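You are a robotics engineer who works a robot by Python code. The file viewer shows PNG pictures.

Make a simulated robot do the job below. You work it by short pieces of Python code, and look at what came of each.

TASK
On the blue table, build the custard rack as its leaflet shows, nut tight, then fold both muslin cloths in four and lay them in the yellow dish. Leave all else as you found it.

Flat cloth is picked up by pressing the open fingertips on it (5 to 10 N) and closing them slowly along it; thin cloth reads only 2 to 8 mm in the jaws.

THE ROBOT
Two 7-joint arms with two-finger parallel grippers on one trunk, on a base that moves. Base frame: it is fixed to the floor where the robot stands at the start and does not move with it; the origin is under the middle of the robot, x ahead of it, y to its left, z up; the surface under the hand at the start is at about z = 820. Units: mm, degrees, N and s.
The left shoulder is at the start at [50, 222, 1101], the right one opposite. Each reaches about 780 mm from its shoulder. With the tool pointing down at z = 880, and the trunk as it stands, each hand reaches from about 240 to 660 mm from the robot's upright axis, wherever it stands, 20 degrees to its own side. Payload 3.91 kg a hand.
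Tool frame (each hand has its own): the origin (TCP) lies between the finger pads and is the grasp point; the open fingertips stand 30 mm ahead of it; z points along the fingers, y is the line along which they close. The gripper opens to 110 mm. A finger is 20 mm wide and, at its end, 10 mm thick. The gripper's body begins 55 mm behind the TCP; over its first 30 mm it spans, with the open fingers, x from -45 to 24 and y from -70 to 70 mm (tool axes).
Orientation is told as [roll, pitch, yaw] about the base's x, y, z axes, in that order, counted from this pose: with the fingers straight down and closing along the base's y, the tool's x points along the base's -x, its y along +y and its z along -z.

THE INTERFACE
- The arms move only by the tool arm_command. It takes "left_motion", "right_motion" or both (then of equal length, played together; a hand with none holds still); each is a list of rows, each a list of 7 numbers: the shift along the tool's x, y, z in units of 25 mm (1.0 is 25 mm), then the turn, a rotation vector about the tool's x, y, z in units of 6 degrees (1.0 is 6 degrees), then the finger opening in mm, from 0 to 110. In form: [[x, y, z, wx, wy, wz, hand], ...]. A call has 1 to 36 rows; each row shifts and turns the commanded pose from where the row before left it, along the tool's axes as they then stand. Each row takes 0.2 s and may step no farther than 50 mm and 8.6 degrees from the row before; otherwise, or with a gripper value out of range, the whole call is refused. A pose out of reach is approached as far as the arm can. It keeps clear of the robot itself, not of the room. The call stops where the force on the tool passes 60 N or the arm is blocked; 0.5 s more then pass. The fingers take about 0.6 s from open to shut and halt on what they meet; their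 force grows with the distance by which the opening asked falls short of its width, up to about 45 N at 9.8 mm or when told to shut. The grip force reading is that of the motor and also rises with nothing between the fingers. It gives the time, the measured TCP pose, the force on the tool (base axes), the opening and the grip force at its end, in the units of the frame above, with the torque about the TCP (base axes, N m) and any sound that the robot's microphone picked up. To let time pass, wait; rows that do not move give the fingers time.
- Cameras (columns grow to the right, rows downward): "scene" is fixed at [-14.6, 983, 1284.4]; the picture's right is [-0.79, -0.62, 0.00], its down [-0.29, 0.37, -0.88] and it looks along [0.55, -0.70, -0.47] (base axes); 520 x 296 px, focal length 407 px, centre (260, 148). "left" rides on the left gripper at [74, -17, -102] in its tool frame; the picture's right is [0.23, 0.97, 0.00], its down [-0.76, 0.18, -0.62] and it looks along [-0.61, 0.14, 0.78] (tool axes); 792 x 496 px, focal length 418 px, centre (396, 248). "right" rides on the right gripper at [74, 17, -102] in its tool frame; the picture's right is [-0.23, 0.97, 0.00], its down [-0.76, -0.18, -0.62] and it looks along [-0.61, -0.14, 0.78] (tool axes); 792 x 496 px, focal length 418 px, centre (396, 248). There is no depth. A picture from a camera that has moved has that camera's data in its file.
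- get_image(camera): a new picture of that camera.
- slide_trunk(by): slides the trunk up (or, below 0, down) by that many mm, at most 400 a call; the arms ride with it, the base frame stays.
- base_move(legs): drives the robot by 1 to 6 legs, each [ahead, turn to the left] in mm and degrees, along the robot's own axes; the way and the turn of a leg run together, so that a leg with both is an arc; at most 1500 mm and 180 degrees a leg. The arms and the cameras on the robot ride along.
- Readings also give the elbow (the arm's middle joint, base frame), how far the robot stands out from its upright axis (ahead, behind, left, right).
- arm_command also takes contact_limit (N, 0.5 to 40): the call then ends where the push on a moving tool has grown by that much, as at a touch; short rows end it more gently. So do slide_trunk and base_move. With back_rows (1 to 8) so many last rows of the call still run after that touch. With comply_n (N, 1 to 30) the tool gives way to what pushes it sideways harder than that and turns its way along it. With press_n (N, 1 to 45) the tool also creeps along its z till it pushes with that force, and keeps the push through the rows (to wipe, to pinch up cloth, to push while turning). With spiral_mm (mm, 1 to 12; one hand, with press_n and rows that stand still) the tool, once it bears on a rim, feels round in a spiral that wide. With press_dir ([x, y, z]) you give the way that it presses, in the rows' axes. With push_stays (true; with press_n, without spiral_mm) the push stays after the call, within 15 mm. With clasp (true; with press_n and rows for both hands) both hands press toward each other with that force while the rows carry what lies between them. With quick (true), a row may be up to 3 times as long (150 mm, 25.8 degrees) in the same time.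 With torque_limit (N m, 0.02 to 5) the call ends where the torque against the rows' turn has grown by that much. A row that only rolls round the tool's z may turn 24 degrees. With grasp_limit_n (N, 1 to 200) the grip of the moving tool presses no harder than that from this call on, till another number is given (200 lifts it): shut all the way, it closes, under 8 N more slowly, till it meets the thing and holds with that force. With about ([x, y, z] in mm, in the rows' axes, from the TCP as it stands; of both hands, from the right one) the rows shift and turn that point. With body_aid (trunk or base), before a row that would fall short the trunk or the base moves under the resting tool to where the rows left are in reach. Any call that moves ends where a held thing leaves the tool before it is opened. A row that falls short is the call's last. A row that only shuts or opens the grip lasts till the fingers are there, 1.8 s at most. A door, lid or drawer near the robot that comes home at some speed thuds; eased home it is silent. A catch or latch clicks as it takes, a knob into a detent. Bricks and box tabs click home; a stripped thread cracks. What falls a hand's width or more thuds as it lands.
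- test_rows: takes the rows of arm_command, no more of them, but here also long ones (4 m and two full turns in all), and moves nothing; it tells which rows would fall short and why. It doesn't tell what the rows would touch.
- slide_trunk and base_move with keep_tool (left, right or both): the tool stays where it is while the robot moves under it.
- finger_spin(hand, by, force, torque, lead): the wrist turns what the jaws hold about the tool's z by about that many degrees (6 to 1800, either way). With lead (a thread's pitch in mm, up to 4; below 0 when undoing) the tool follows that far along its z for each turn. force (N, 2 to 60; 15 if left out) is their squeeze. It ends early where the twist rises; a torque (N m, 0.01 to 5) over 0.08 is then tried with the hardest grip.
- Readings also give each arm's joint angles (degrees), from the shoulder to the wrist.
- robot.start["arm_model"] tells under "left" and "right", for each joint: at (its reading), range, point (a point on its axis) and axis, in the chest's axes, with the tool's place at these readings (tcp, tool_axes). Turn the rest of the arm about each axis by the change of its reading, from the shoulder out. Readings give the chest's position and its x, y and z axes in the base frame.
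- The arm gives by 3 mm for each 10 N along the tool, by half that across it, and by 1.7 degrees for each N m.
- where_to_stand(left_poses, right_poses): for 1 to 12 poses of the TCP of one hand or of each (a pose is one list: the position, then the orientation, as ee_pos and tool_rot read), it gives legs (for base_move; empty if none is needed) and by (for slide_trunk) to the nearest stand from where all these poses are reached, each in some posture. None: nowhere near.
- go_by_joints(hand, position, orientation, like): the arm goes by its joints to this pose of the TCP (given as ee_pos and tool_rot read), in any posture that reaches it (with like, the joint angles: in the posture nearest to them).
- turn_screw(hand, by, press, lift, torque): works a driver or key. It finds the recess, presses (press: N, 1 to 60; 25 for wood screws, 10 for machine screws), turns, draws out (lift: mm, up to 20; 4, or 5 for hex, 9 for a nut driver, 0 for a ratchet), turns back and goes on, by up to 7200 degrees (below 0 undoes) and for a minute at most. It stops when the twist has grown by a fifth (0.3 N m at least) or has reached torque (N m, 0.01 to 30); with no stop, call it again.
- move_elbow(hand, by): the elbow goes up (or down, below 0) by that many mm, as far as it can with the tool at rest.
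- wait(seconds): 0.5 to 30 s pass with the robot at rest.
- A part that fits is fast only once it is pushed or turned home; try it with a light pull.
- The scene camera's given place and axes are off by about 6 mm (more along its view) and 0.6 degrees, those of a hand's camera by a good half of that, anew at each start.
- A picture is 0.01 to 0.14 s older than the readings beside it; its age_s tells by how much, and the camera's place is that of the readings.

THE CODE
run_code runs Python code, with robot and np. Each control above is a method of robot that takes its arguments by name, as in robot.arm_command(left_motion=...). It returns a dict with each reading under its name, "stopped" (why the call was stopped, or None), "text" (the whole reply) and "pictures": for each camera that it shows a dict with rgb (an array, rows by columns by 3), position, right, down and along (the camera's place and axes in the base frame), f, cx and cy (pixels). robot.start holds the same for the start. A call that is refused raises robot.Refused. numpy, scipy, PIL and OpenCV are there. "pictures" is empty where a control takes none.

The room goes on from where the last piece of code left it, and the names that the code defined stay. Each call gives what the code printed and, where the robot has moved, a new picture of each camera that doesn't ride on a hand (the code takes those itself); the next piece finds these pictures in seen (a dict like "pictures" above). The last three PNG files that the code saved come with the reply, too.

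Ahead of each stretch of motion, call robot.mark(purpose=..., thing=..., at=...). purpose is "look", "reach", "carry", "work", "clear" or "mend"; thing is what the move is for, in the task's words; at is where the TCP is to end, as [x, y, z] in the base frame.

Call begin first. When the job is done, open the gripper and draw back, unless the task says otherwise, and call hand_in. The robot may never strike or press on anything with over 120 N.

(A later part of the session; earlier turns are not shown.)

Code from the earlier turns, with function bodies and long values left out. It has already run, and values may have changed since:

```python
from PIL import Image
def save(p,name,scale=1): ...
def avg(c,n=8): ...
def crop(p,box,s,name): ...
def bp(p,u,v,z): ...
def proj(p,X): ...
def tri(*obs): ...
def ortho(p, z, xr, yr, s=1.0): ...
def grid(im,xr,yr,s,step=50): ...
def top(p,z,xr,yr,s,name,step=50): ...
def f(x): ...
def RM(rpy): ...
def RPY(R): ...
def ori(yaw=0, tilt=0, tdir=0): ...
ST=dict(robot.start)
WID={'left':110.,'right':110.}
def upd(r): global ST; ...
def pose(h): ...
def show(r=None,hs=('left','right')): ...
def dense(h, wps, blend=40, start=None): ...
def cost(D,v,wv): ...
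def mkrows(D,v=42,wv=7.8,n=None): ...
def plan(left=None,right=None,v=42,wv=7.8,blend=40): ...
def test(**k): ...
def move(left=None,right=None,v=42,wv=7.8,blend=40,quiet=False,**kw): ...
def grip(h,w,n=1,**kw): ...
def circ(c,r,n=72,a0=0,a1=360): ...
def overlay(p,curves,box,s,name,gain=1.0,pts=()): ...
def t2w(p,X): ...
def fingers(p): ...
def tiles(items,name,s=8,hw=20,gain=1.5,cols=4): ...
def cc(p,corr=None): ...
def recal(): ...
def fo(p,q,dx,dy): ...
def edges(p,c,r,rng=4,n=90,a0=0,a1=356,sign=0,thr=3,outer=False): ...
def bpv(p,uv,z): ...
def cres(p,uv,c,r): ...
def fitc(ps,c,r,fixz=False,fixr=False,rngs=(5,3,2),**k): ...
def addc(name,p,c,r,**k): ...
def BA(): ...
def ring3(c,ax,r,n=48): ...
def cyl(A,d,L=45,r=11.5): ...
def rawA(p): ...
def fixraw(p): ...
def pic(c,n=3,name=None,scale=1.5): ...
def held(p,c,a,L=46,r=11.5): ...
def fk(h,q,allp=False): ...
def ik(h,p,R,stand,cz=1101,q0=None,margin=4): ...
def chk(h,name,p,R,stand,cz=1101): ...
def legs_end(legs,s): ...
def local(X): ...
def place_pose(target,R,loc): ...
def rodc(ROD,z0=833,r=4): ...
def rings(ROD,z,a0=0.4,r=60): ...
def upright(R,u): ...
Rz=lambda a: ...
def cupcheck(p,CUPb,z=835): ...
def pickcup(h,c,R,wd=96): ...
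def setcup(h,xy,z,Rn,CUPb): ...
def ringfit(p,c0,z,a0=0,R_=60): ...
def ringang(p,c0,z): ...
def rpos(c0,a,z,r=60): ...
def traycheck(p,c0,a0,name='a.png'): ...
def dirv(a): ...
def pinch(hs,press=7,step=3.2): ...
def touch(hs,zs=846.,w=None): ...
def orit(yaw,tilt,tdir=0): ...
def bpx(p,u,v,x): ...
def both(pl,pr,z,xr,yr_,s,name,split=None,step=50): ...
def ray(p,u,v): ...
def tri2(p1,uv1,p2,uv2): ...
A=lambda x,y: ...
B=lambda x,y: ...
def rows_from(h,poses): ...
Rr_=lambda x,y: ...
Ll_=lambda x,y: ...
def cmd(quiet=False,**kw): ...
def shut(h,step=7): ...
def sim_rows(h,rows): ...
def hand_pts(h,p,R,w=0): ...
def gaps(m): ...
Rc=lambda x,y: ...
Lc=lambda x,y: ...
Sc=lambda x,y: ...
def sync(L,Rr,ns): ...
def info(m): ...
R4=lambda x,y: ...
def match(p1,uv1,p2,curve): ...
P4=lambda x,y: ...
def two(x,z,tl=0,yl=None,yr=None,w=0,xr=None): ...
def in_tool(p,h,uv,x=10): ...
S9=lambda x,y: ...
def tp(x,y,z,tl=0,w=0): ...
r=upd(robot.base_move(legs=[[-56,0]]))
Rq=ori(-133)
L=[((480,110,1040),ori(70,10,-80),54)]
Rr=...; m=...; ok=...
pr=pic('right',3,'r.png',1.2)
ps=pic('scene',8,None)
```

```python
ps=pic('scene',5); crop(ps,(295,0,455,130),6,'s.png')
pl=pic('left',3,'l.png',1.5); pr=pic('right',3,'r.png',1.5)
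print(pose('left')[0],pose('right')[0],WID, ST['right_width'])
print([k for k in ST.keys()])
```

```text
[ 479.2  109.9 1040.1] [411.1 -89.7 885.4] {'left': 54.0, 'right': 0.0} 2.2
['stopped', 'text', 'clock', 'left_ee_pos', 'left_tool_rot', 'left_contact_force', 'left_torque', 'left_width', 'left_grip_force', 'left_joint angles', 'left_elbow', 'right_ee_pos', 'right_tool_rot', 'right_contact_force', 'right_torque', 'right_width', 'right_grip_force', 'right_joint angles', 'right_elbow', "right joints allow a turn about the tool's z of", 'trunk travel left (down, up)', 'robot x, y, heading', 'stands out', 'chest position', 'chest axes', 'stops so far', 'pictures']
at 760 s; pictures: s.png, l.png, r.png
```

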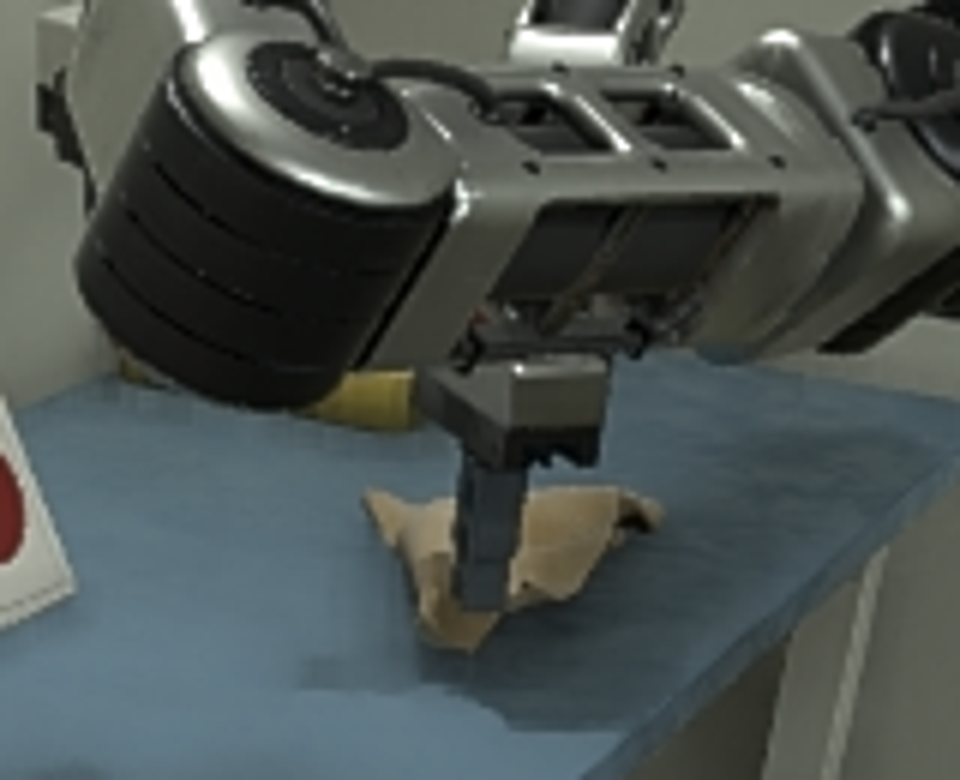

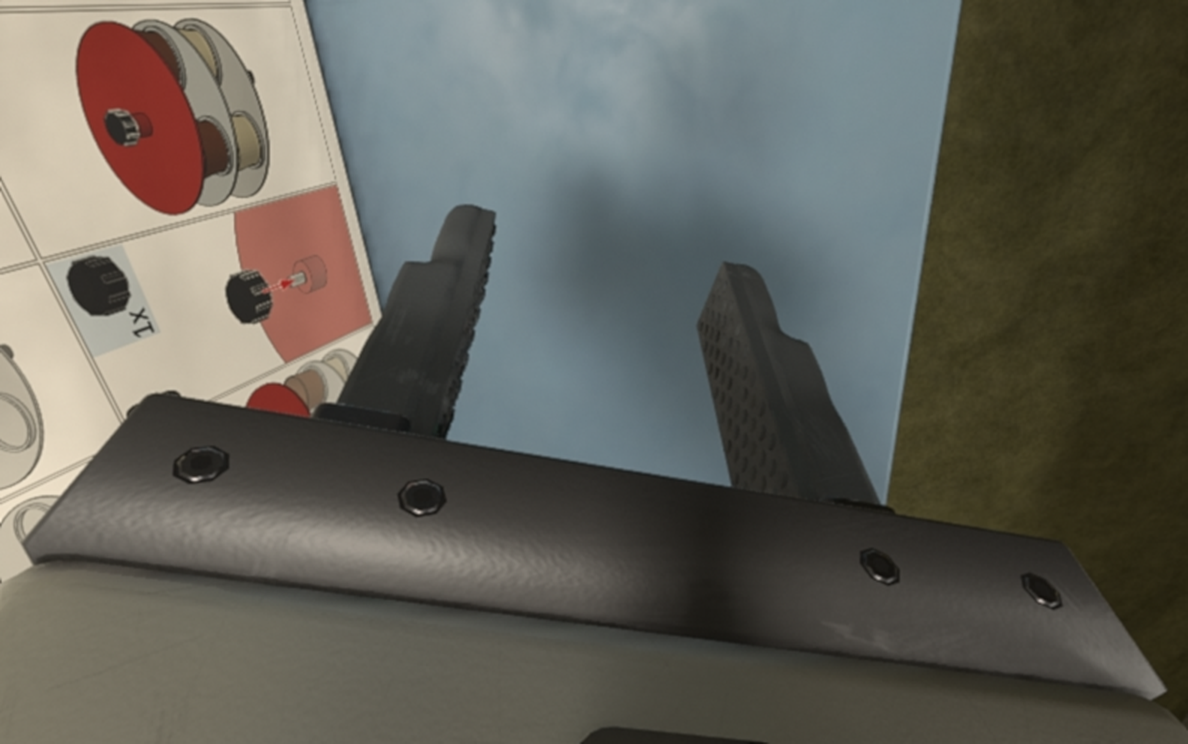

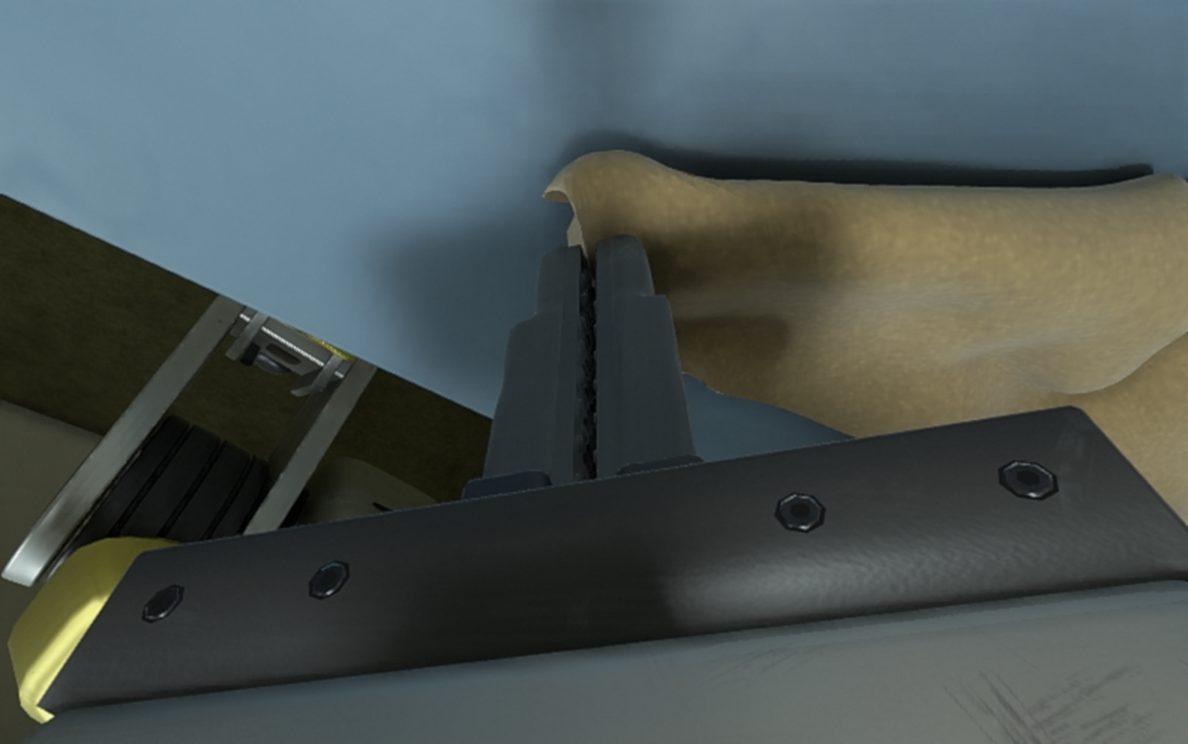

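```python
print(pose('right')[1].round(2), ST['right_tool_rot'], ST['right_joint angles'])
robot.mark(purpose='carry',thing='tan muslin cloth',at=[409,-75,857])
move(right=[([409,-75,857],ori(-133),0)],v=14)
cmd(right_motion=[[0,0,0,0,0,0,10],[0,0,0,0,0,0,22],[0,0,-0.1,0,0,0,30]])
robot.mark(purpose='clear',thing='tan muslin cloth',at=[430,-120,1080])
W=[([409,-75,930],ori(-130),40),([440,-130,1090],ori(-85,8,90),54)]
m=plan(None,W); ok,g=info(m)
if ok: cmd(**m)
pr=pic('right',3,'r.png',1.5); top(pr,822,(320,700),(-520,0),2,'t.png')
ps=pic('scene',5); crop(ps,(315,20,445,130),6,'s.png')
```

```text
[[ 0.7  0.7 -0. ]
 [ 0.7 -0.7  0. ]
 [ 0.  -0.  -1. ]] [-0.1, 0.0, -133.1] [108.8, -7.6, -108.8, 106.7, -76.8, 64.9, 51.0]
t 761.0 stopped None base [136.0, -133.5, -10.5] chest [134.1, -132.4, 1105.0]
  right [409.4, -74.9, 856.9] [-0.2, 0.1, -133.1] F [-0.8, 1.8, 1.7] T [-0.55, -0.05, 0.18] w 2.2 g 14.0 q [105.6, -11.7, -111.7, 103.5, -79.5, 62.7, 52.3] el [432.0, -333.0, 1175.0]
  > right joints allow a turn about the tool's z of: [120.0, -220.0]
  > stops so far: 1
t 762.1 stopped None base [136.0, -133.4, -10.5] chest [134.1, -132.4, 1105.0]
  right [409.2, -74.8, 859.5] [-0.2, 0.1, -133.1] F [-0.4, 2.5, -0.1] T [-0.5, 0.12, -0.01] w 30.0 g 0.1 q [105.8, -11.6, -111.3, 103.6, -79.3, 62.9, 52.3] el [432.0, -334.0, 1176.0]
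  > right joints allow a turn about the tool's z of: [120.0, -220.0]
  > stops so far: 1
gap 50.0 step [(41, np.float64(7.6))]
every row is in reach
t 764.3 stopped None base [136.0, -133.4, -10.5] chest [134.1, -132.3, 1105.0]
  right [439.5, -130.0, 1090.9] [0.8, 7.7, -84.8] F [0.1, 1.7, -1.1] T [-0.27, 0.2, -0.14] w 54.0 g 0.0 q [115.4, 9.7, -80.9, 102.0, -62.0, 89.2, -9.5] el [400.0, -438.0, 1235.0]
  > right joints allow a turn about the tool's z of: [200.0, -170.0]
  > stops so far: 1
at 764 s; pictures: scene, r.png, t.png, s.png
```

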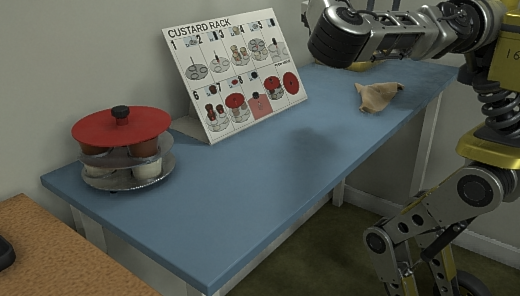

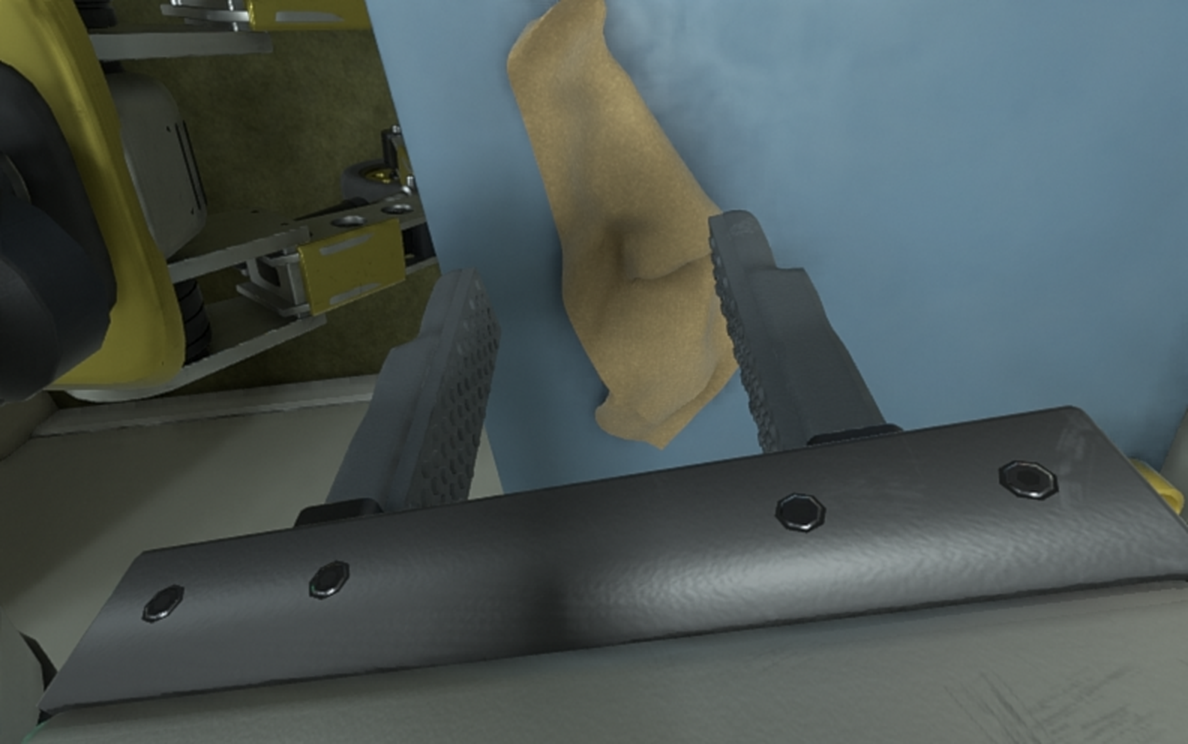

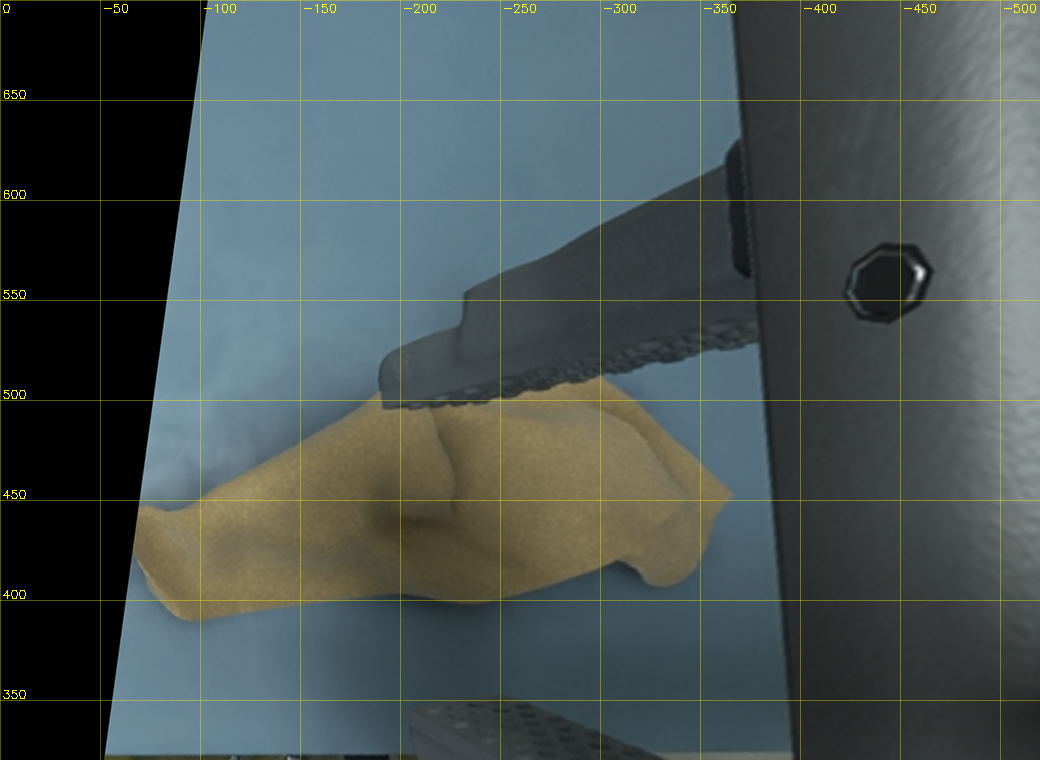

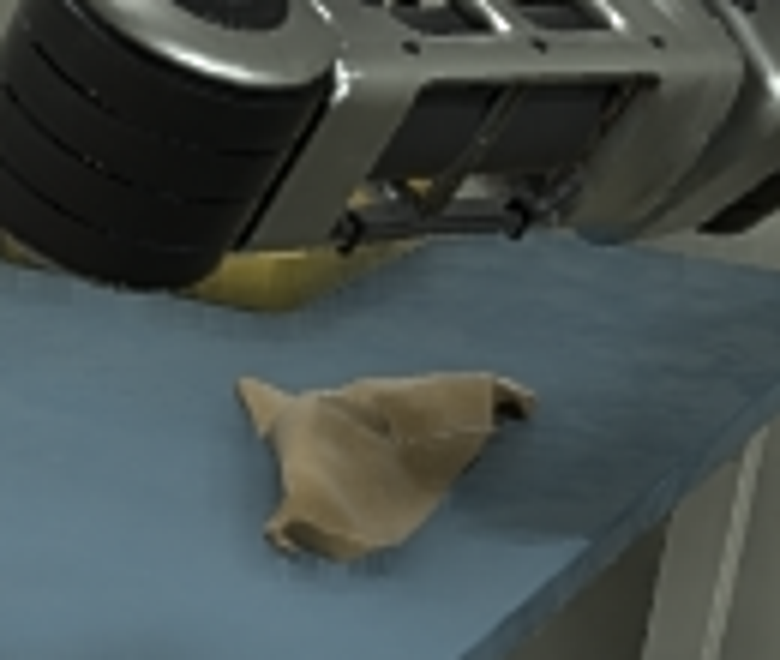

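```python
for uv in [(240,378),(262,435),(268,535),(535,405),(495,375)]:
    print(uv, bp(ps,315+uv[0]/6-0.5,20+uv[1]/6-0.5,822).round())
crop(pr,(320,0,520,310),4,'r.png')
ps=pic('scene',12); crop(ps,(345,72,415,120),14,'s.png')
```

```text
(240, 378) [ 571. -294.  822.]
(262, 435) [ 518. -213.  822.]
(268, 535) [451. -83. 822.]
(535, 405) [ 418. -352.  822.]
(495, 375) [ 456. -389.  822.]
at 764 s; pictures: r.png, s.png
```

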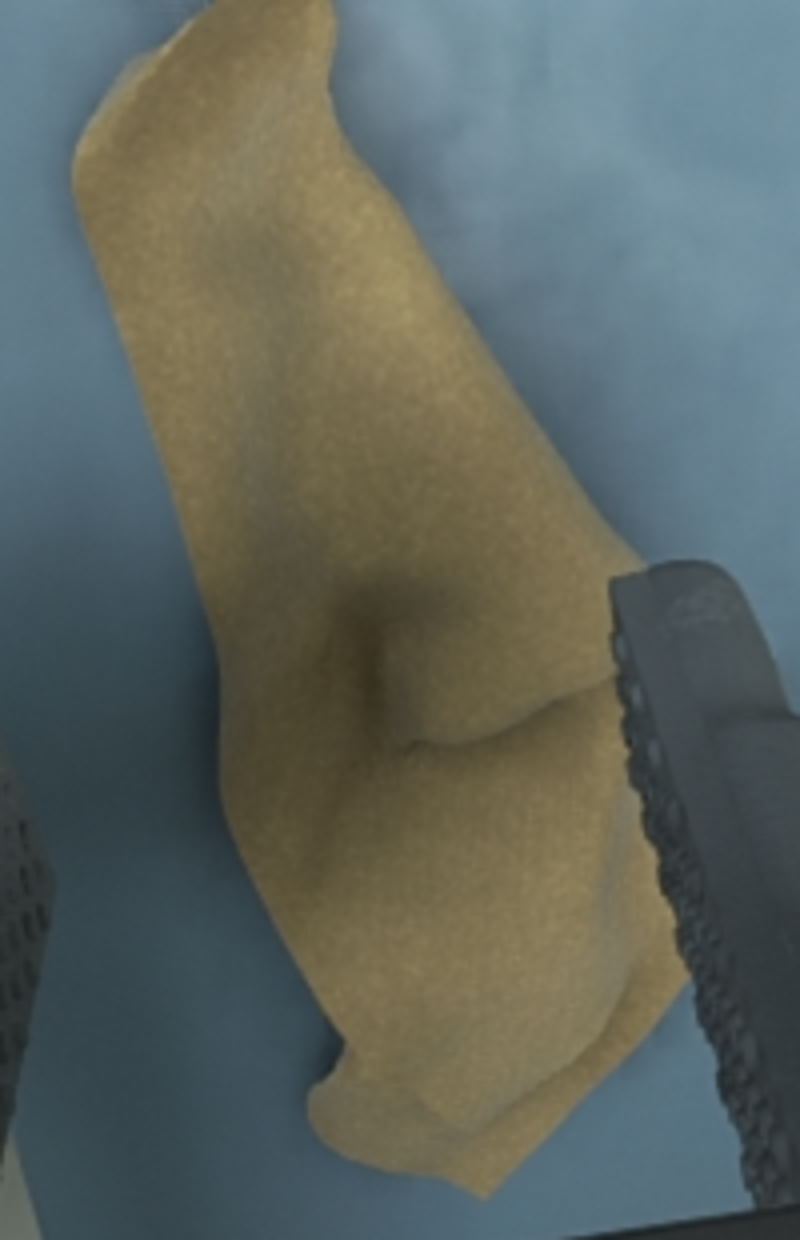

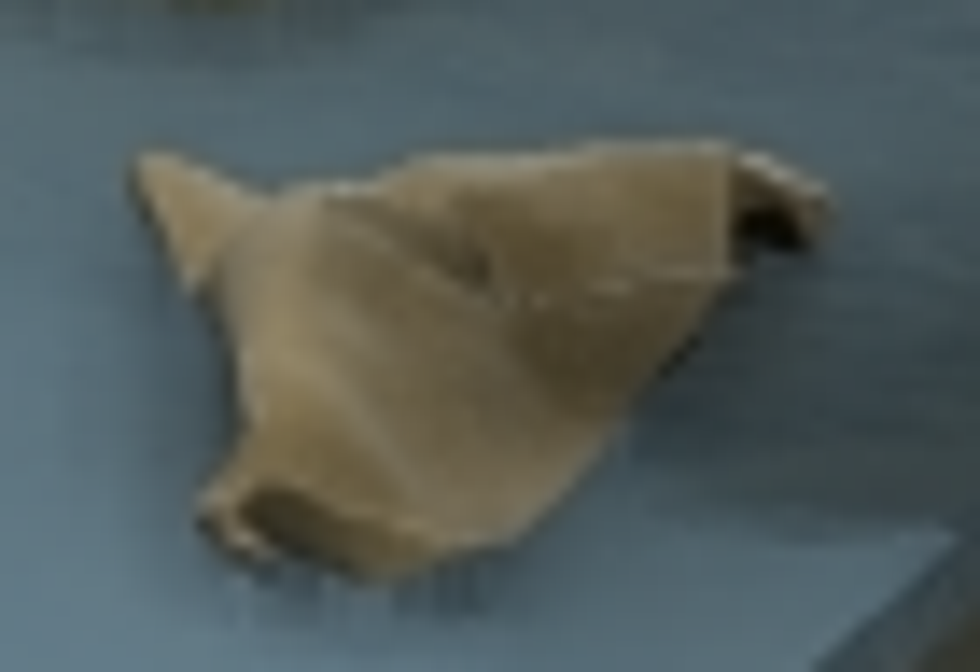

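```python
robot.mark(purpose='reach',thing='tan muslin cloth',at=[530,-215,1030])
W=[([530,-215,1030],ori(-85,5,90),54)]
m=plan(None,W); ok,g=info(m)
if ok: cmd(**m)
pr0=pr
pr=pic('right',3,'r.png',1.5); top(pr,822,(380,650),(-420,-130),3,'t.png')
```

```text
gap 88.0 step [(37, np.float64(0.7))]
every row is in reach
t 765.9 stopped None base [136.0, -133.4, -10.5] chest [134.1, -132.3, 1103.4]
  right [530.1, -215.6, 1029.4] [0.3, 5.2, -85.0] F [-0.2, 1.9, -0.4] T [-0.38, 0.23, 0.33] w 54.0 g 0.1 q [107.3, 19.3, -89.3, 95.4, -70.9, 90.1, -28.5] el [399.0, -488.0, 1189.0]
  > right joints allow a turn about the tool's z of: [240.0, -140.0]
  > stops so far: 1
at 766 s; pictures: scene, r.png, t.png
```

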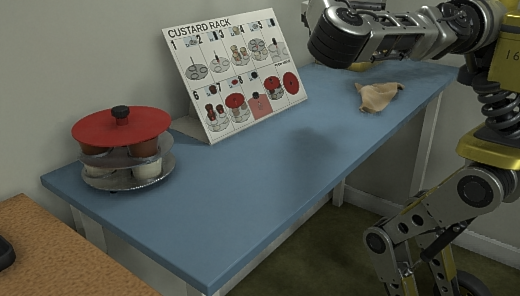

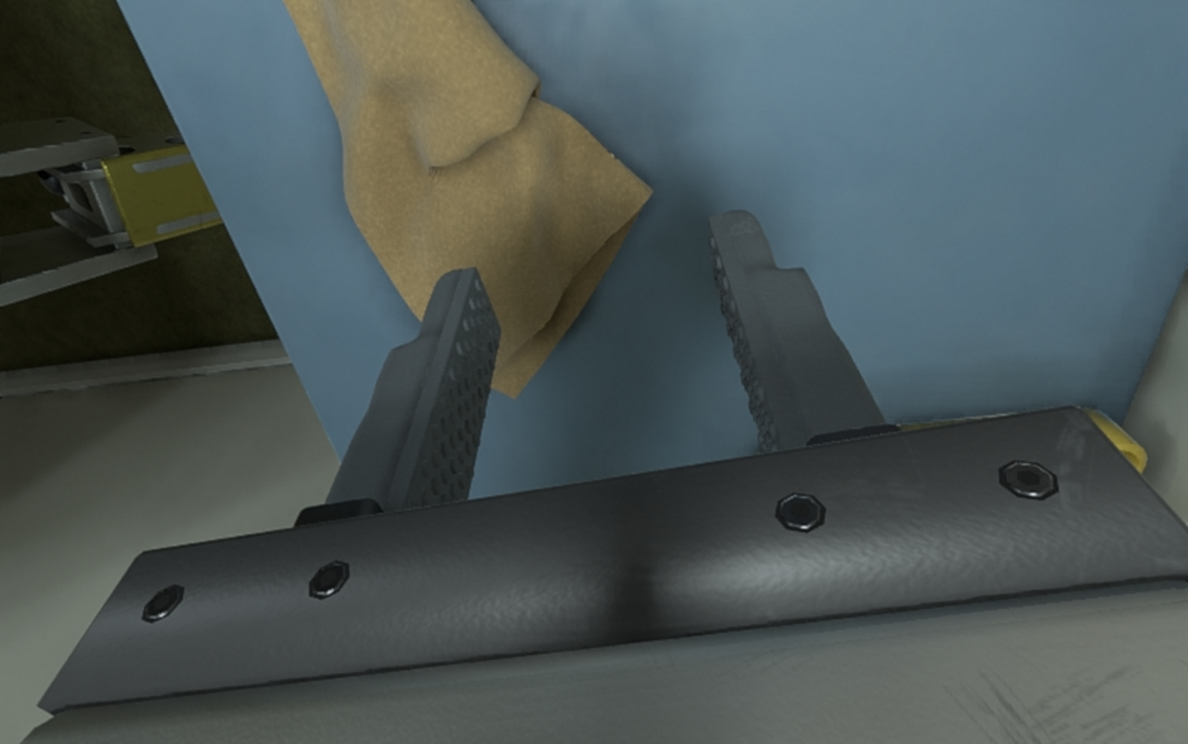

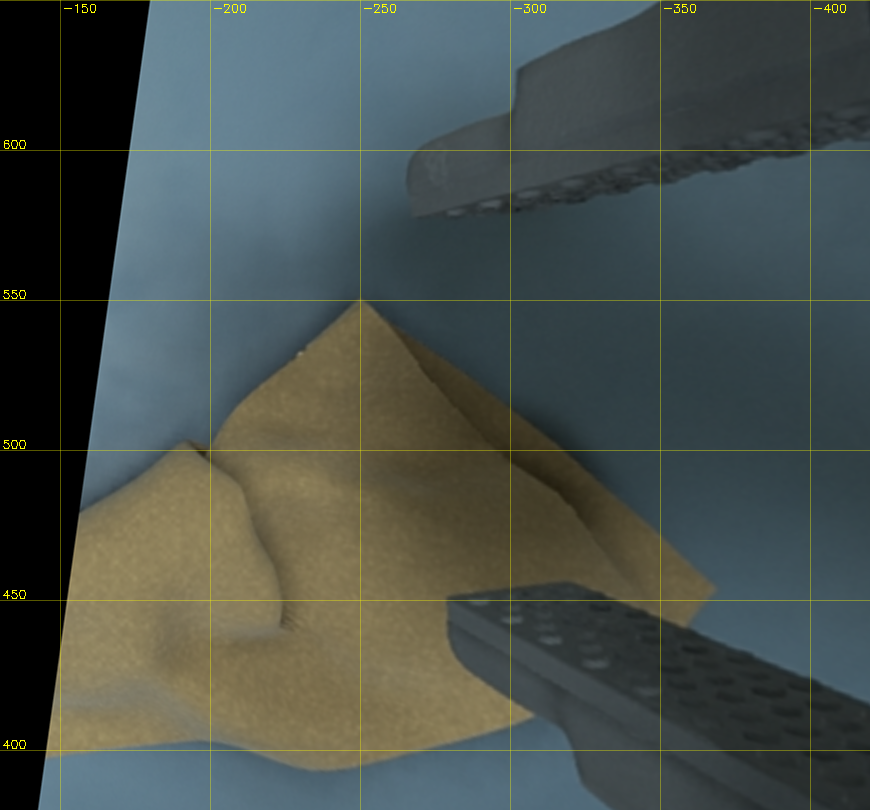

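```python
ps=pic('scene',12)
print(tri((pr,653/1.5-0.5,191/1.5-0.5),(ps,345+135/14-0.5,72+155/14-0.5)))
print(tri((pr,514/1.5-0.5,398/1.5-0.5),(pr0,662/1.5-0.5,449/1.5-0.5)))
print(tri((pr,432/1.5-0.5,168/1.5-0.5),(pr0,633/1.5-0.5,279/1.5-0.5)))
pr=pic('right',8)
im=Image.fromarray(pr['rgb']).crop((290,20,470,280)); a=np.array(im.resize((900,1300),Image.BICUBIC)).astype(float)
a=np.clip((a/255)**0.7*290,0,255).astype('uint8'); Image.fromarray(a).save('r.png')
print(ST['left joints allow a turn about the tool\'s z of'] if 'left joints allow a turn about the tool\'s z of' in ST else None, ST['left_joint angles'])
```

```text
(array([ 549.5, -244. ,  839.5]), [np.float64(0.007313882975392241), np.float64(0.007313882975357957)])
(array([ 452.6, -368.7,  818.3]), [np.float64(0.7980272997447613), np.float64(0.7980272997446721)])
(array([ 445.3, -220.9,  832.4]), [np.float64(0.17442503194218412), np.float64(0.1744250319422159)])
None [134.0, 85.4, -106.7, 129.5, -65.6, 98.9, -51.6]
at 766 s; pictures: r.png
```

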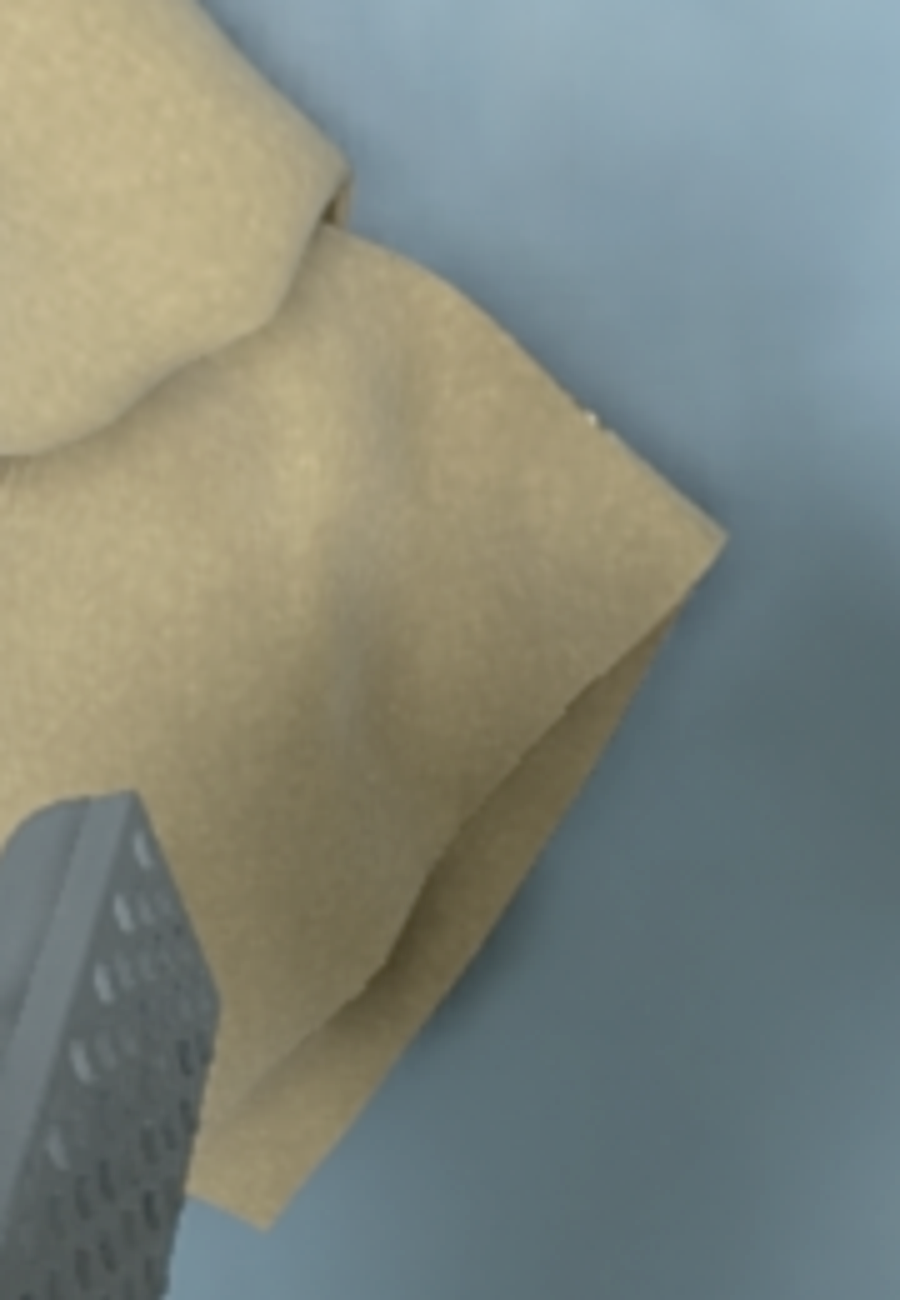

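```python
robot.mark(purpose='reach',thing='tan muslin cloth',at=[445,-305,950])
W=[([440,-305,950],ori(-75,0,90),60)]
m=plan(None,W); ok,g=info(m)
if ok: cmd(**m)
pr1=pr
pr=pic('right',8,'r.png',1.5); top(pr,825,(370,520),(-400,-260),6,'t.png',step=20)
```

```text
gap 170.0 step [(40, np.float64(3.0))]
every row is in reach
t 767.2 stopped None base [136.0, -133.4, -10.5] chest [134.1, -132.3, 1103.9]
  right [439.4, -304.7, 949.4] [0.2, -0.1, -75.0] F [0.8, 1.3, 0.1] T [-0.31, 0.31, 0.15] w 60.2 g 0.0 q [103.2, 40.1, -96.3, 125.8, -80.8, 86.0, -30.6] el [342.0, -576.0, 1156.0]
  > right joints allow a turn about the tool's z of: [220.0, -140.0]
  > stops so far: 1
at 767 s; pictures: scene, r.png, t.png
```

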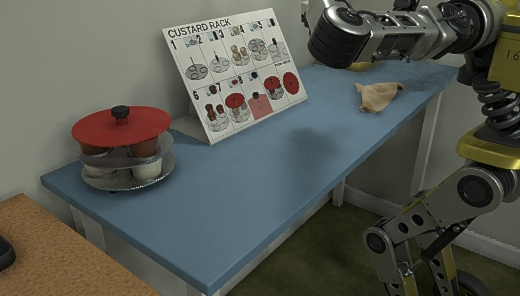

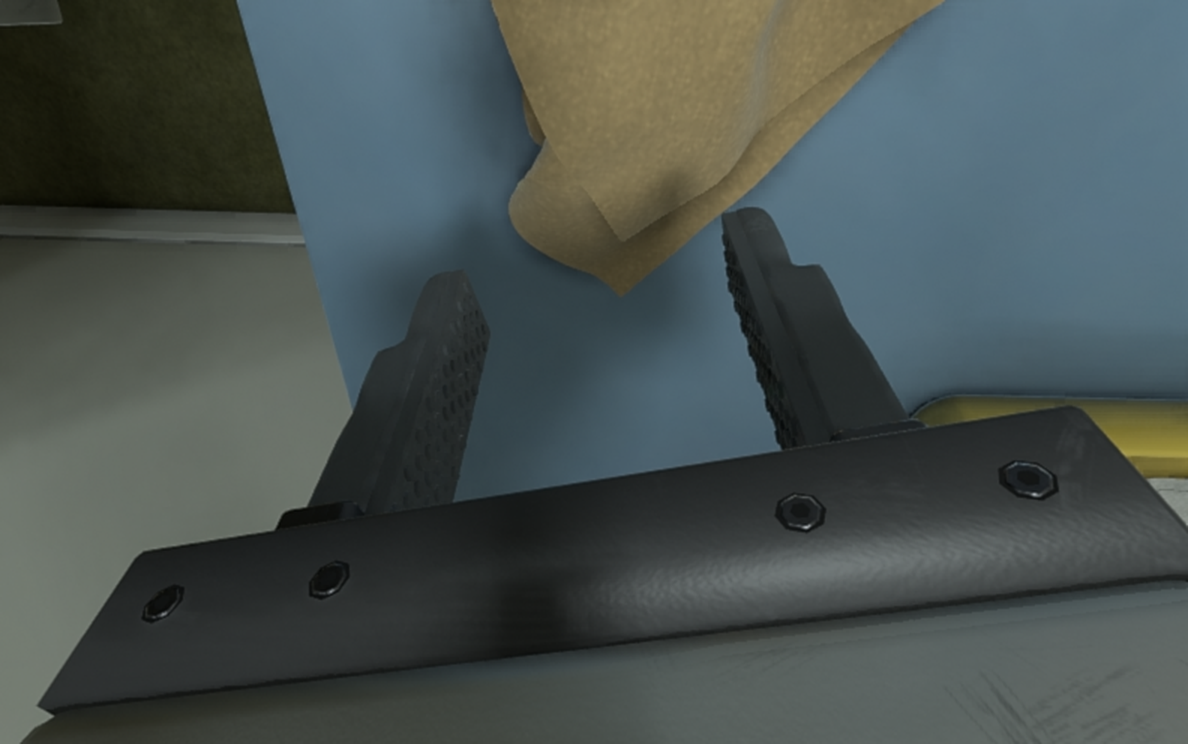

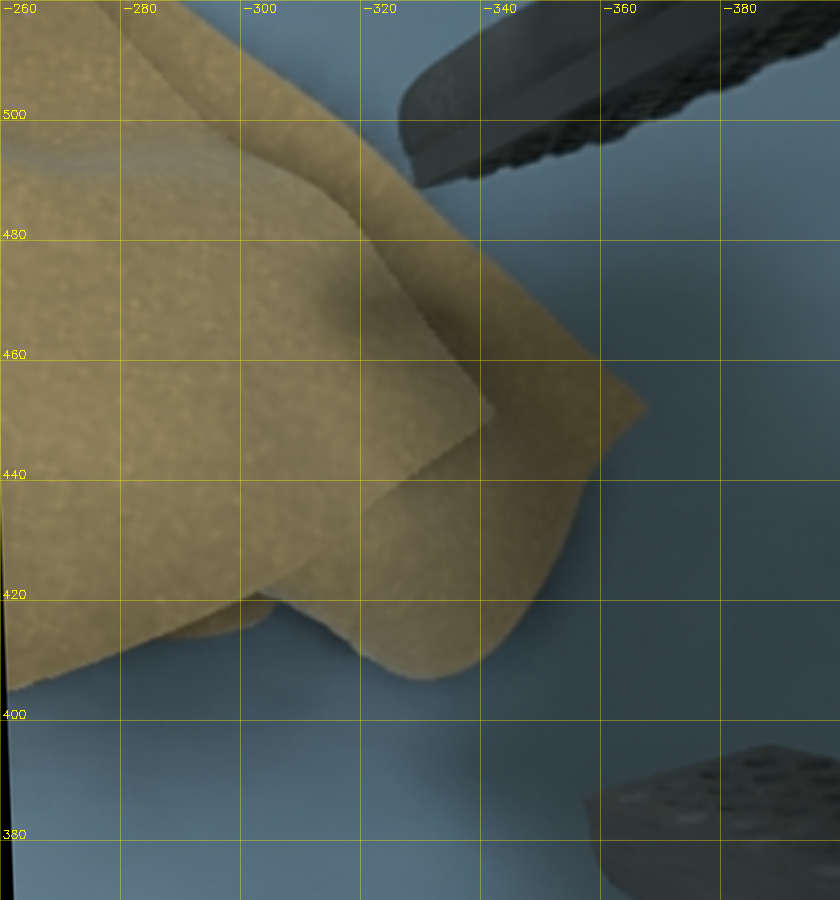

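```python
import cv2
from scipy import ndimage as ndi
def sweep(P,xr,yr,s=2,zs=np.arange(816,866,1.0),win=7):
    sc=[]
    for z in zs:
        I=[]
        for p in P:
            a=ortho(p,z,xr,yr,s).astype(np.float32).mean(2)
            a=ndi.gaussian_filter(a,0.8*s/2)-ndi.gaussian_filter(a,2.0*s); I.append(a)
        f=lambda a: ndi.gaussian_filter(a,win*s/2)
        sc.append(f(I[0]*I[1])/np.sqrt(f(I[0]**2)*f(I[1]**2)+1e-6))
    sc=np.array(sc); return zs[sc.argmax(0)],sc.max(0)
xr,yr=(390,520),(-380,-260)
np.set_printoptions(linewidth=200)
for P in ((pr,pr1),(pr,pr0)):
    Z,C=sweep(P,xr,yr)
    print('y',np.arange(yr[1],yr[0],-10))
    for i in range(0,Z.shape[0],20):
        print(xr[1]-i//2,' '.join('%3d(%d)'%(Z[i,j],C[i,j]*10) if C[i,j]>0.45 else '  -   ' for j in range(0,Z.shape[1],20)))
crop(pr0,(380,230,480,310),10,'a.png'); crop(pr,(330,70,500,210),6,'b.png')
```

```text
y [-260 -270 -280 -290 -300 -310 -320 -330 -340 -350 -360 -370]
520 823(6) 823(7) 826(8) 820(6) 822(7) 820(8) 817(7)   -      -      -      -      -   
510 822(6) 822(7) 822(7) 822(6) 822(7) 823(9) 822(6)   -      -      -      -      -   
500 824(6)   -      -    824(6) 822(8) 824(8) 825(7)   -      -      -      -      -   
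490   -      -      -      -    825(7) 829(8) 827(6)   -      -      -      -      -   
480 845(7) 844(7) 843(6)   -      -    833(8) 833(8)   -    819(5) 820(6)   -      -   
470 846(7) 845(7) 843(6) 842(5) 839(5)   -    837(7) 834(7)   -    821(5) 820(7)   -   
460 847(5)   -      -      -      -      -      -      -    828(5) 819(4) 819(6) 819(5)
450   -      -      -      -      -      -      -      -      -      -      -    817(5)
440 847(6)   -      -      -      -      -      -      -      -      -      -      -   
430 842(5)   -      -      -      -      -      -      -      -      -      -      -   
420 838(7) 842(6) 847(8) 849(6)   -      -      -      -      -      -      -      -   
410 841(8) 842(8) 846(8) 848(6)   -      -      -      -      -      -      -      -   
400 840(5) 841(6)   -      -      -      -      -      -      -      -      -      -   
y [-260 -270 -280 -290 -300 -310 -320 -330 -340 -350 -360 -370]
520   -      -      -      -      -      -      -      -      -      -      -      -   
510   -      -      -      -      -      -      -      -      -      -      -      -   
500   -      -      -      -      -    816(5) 816(5)   -      -      -      -      -   
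490   -      -      -    849(5) 826(5) 816(5) 816(8)   -      -      -      -      -   
480 840(7) 839(6) 837(4)   -    829(4) 825(4) 817(7) 817(6)   -      -      -      -   
470 842(7) 840(7) 838(6) 836(5) 833(6)   -      -    819(5) 816(5)   -      -      -   
460 842(8) 841(7) 841(7) 839(7) 836(6) 834(6)   -      -    816(6)   -      -      -   
450 842(8) 843(8) 843(8) 842(8) 838(7) 834(6) 832(7) 828(4)   -      -      -      -   
440 841(7) 842(8) 843(8) 843(8) 841(7) 837(5) 833(8) 831(6)   -      -      -      -   
430 837(7) 839(7) 842(8) 843(8) 841(6) 839(4) 835(6) 829(5) 824(4) 818(5) 816(7)   -   
420 833(6) 835(7) 839(8) 842(8) 837(5) 831(8) 829(6) 829(5) 823(5) 818(8) 817(8)   -   
410 834(7) 834(9) 837(9) 840(7)   -    828(8) 825(6) 821(7) 818(8) 819(8) 816(5)   -   
400 838(5) 836(7)   -      -      -      -    820(6) 816(8) 816(7)   -      -      -
at 767 s; pictures: a.png, b.png
```

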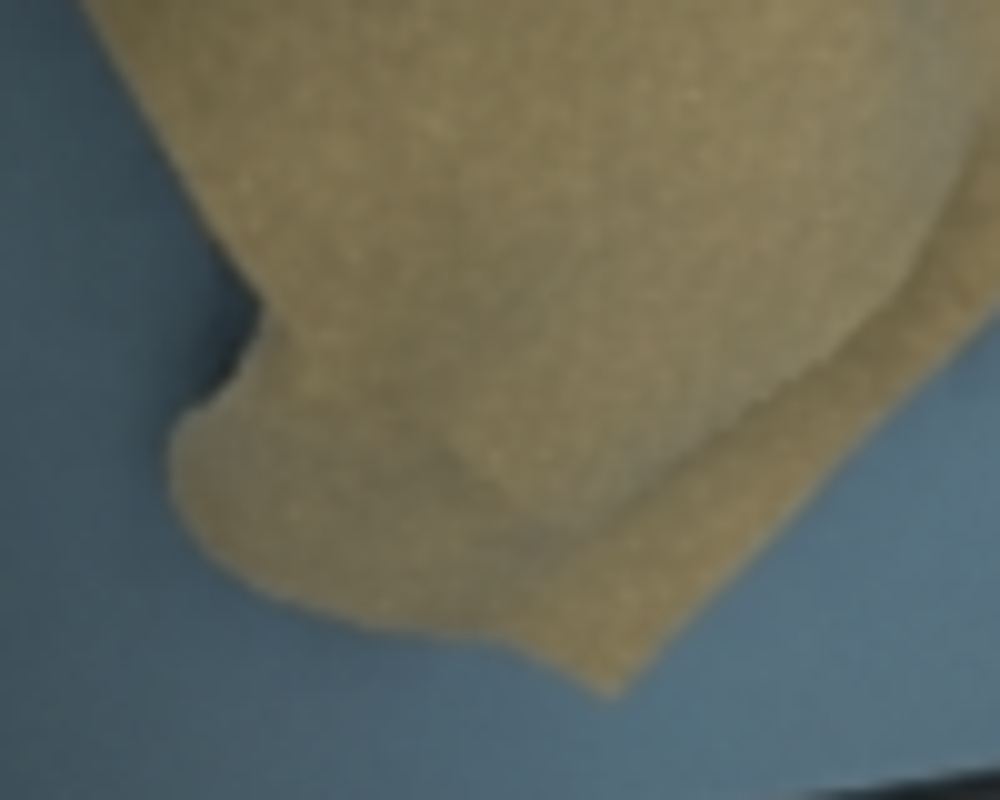

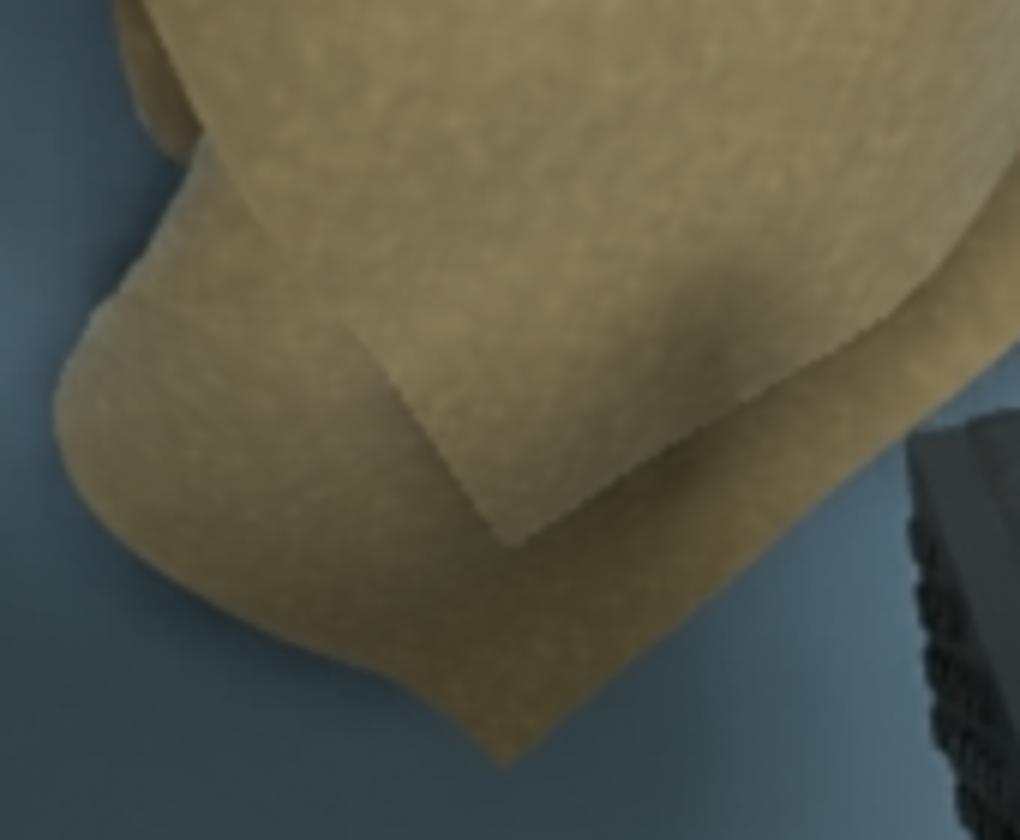

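```python
for j in robot.start['arm_model']['right']['joints'] if isinstance(robot.start['arm_model']['right'],dict) and 'joints' in robot.start['arm_model']['right'] else []: print(j['range'])
def scoop(tip,az,tl,w,flip):
    R=ori(az-90-(180 if flip else 0),tl,az)
    up=R[:,1]*np.sign(R[2,1])
    return np.array(tip,float)+up*w/2-30*R[:,2],R
for az in (80,100,120):
  for flip in (0,1):
    p,R=scoop([482,-350,840],az,55,60,flip)
    m=plan(None,[(p,R,60)]); t=robot.test_rows(**m); print(az,flip,p.round(),len(m['right_motion']),t['text'][:260].replace('\n',' | '))
```

```text
80 0 [ 481. -357.  882.] 12 every row is in reach
80 1 [ 481. -357.  882.] 18 every row is in reach
100 0 [ 483. -357.  882.] 14 every row is in reach
100 1 [ 483. -357.  882.] 15 every row is in reach
120 0 [ 486. -356.  882.] 16 every row is in reach
120 1 [ 486. -356.  882.] 13 every row is in reach
at 767 s; pictures: scene
```

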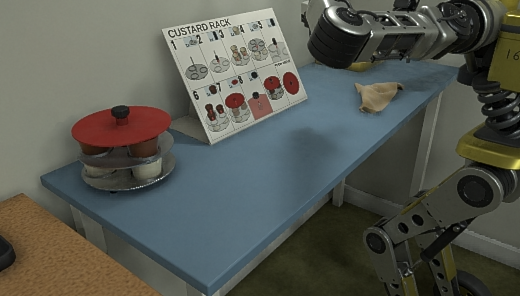

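```python
robot.mark(purpose='reach',thing='tan muslin cloth',at=[485,-365,885])
p,R=scoop([486,-358,843],105,55,60,1)
m=plan(None,[(p,R,60)]); ok,g=info(m)
rows=m['right_motion']; k=len(rows)*2//3
r=cmd(right_motion=rows[:k])
print(ST['right_elbow'])
if ST['right_elbow'][1]>-640:
    move(right=[(p,R,60)],v=30)
pr2=pr
pr=pic('right',8,'r.png',1.5)
```

```text
gap 241.0 step [(7, np.float64(7.5))]
every row is in reach
t 769.9 stopped None base [136.0, -133.4, -10.5] chest [134.1, -132.4, 1103.0]
  right [474.0, -346.8, 904.6] [-39.6, 9.5, -138.9] F [0.4, 0.2, 1.2] T [-0.1, 0.24, 0.33] w 60.2 g 0.0 q [88.5, 51.8, -98.2, 100.0, -51.4, 77.8, -14.3] el [300.0, -614.0, 1095.0]
  > right joints allow a turn about the tool's z of: [210.0, -160.0]
  > stops so far: 1
[300.0, -614.0, 1095.0]
t 771.5 stopped None base [136.0, -133.4, -10.5] chest [134.1, -132.3, 1103.0]
  right [487.7, -365.9, 885.2] [-55.3, -0.1, -165.1] F [2.3, 2.0, 1.7] T [-0.31, 0.4, 0.53] w 60.2 g 0.0 q [80.4, 57.1, -97.4, 93.7, -38.6, 71.4, -5.6] el [273.0, -627.0, 1071.0]
  > right joints allow a turn about the tool's z of: [200.0, -180.0]
  > stops so far: 1
at 771 s; pictures: scene, r.png
```

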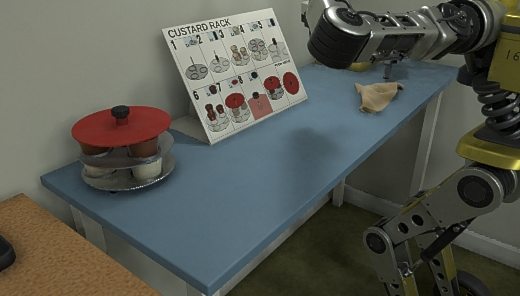

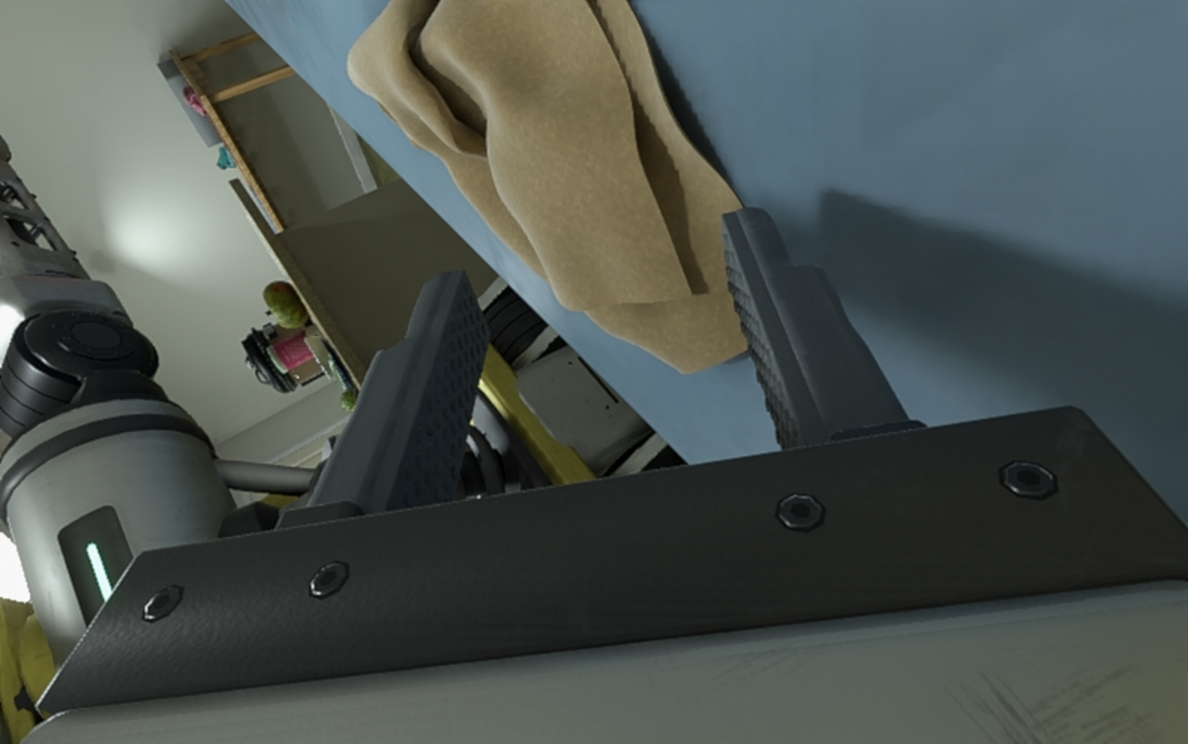

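```python
f=lambda u,v:(u/1.5,v/1.5)
print('C',tri((pr,*f(693,294)),(pr2,*f(622,241))))
def curve3(pa,A,pb,B):
    B=np.array(B,float); t=np.linspace(0,len(B)-1,300); Bd=np.stack([np.interp(t,np.arange(len(B)),B[:,k]) for k in (0,1)],1)
    for a in A:
        res=[tri((pa,*f(*a)),(pb,*f(*b))) for b in Bd]; i=np.argmin([r_[1][0] for r_ in res]); print(a,res[i][0],round(res[i][1][0],2))
print('top edge'); curve3(pr2,[(646,227),(670,212),(695,198),(715,187),(735,163),(760,130),(800,95)],pr,[(693,294),(675,245),(655,197),(640,160),(635,130),(630,90),(615,50),(597,5)])
print('other edge'); curve3(pr2,[(605,218),(585,188),(560,160),(545,140)],pr,[(693,294),(660,300),(620,304),(580,311),(560,303)])
print('lower edge'); curve3(pr2,[(700,232),(740,198),(780,160),(820,122),(860,80)],pr,[(770,260),(743,208),(715,170),(685,135),(665,95),(650,50),(628,0)])
crop(pr,(350,0,530,270),5,'a.png'); crop(pr2,(380,20,600,210),5,'b.png')
```

```text
C (array([ 450.7, -338.4,  832.2]), [np.float64(0.23779837196323364), np.float64(0.2377983719632049)])
top edge
(646, 227) [ 459.2 -332.6  832. ] 0.0
(670, 212) [ 467.6 -326.4  831.8] 0.05
(695, 198) [ 476.1 -320.5  832.1] 0.03
(715, 187) [ 482.7 -316.   832.3] 0.03
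(735, 163) [ 489.3 -308.3  828.8] 0.02
(760, 130) [ 497.4 -298.3  823.2] 0.06
(800, 95) [ 509.5 -286.5  821.4] 0.05
other edge
(605, 218) [ 443.4 -326.6  838.3] 0.0
(585, 188) [ 435.9 -310.   851.9] 0.0
(560, 160) [ 427.5 -302.   849.1] 0.0
(545, 140) [ 422.7 -296.   848.3] 0.0
lower edge
(700, 232) [ 482.  -339.1  821.2] 0.02
(740, 198) [ 494.5 -323.   824.6] 0.01
(780, 160) [ 507.1 -308.8  822.5] 0.03
(820, 122) [ 518.5 -295.8  820.6] 0.56
(860, 80) [ 522.4 -285.9  818. ] 8.53
at 771 s; pictures: a.png, b.png
```

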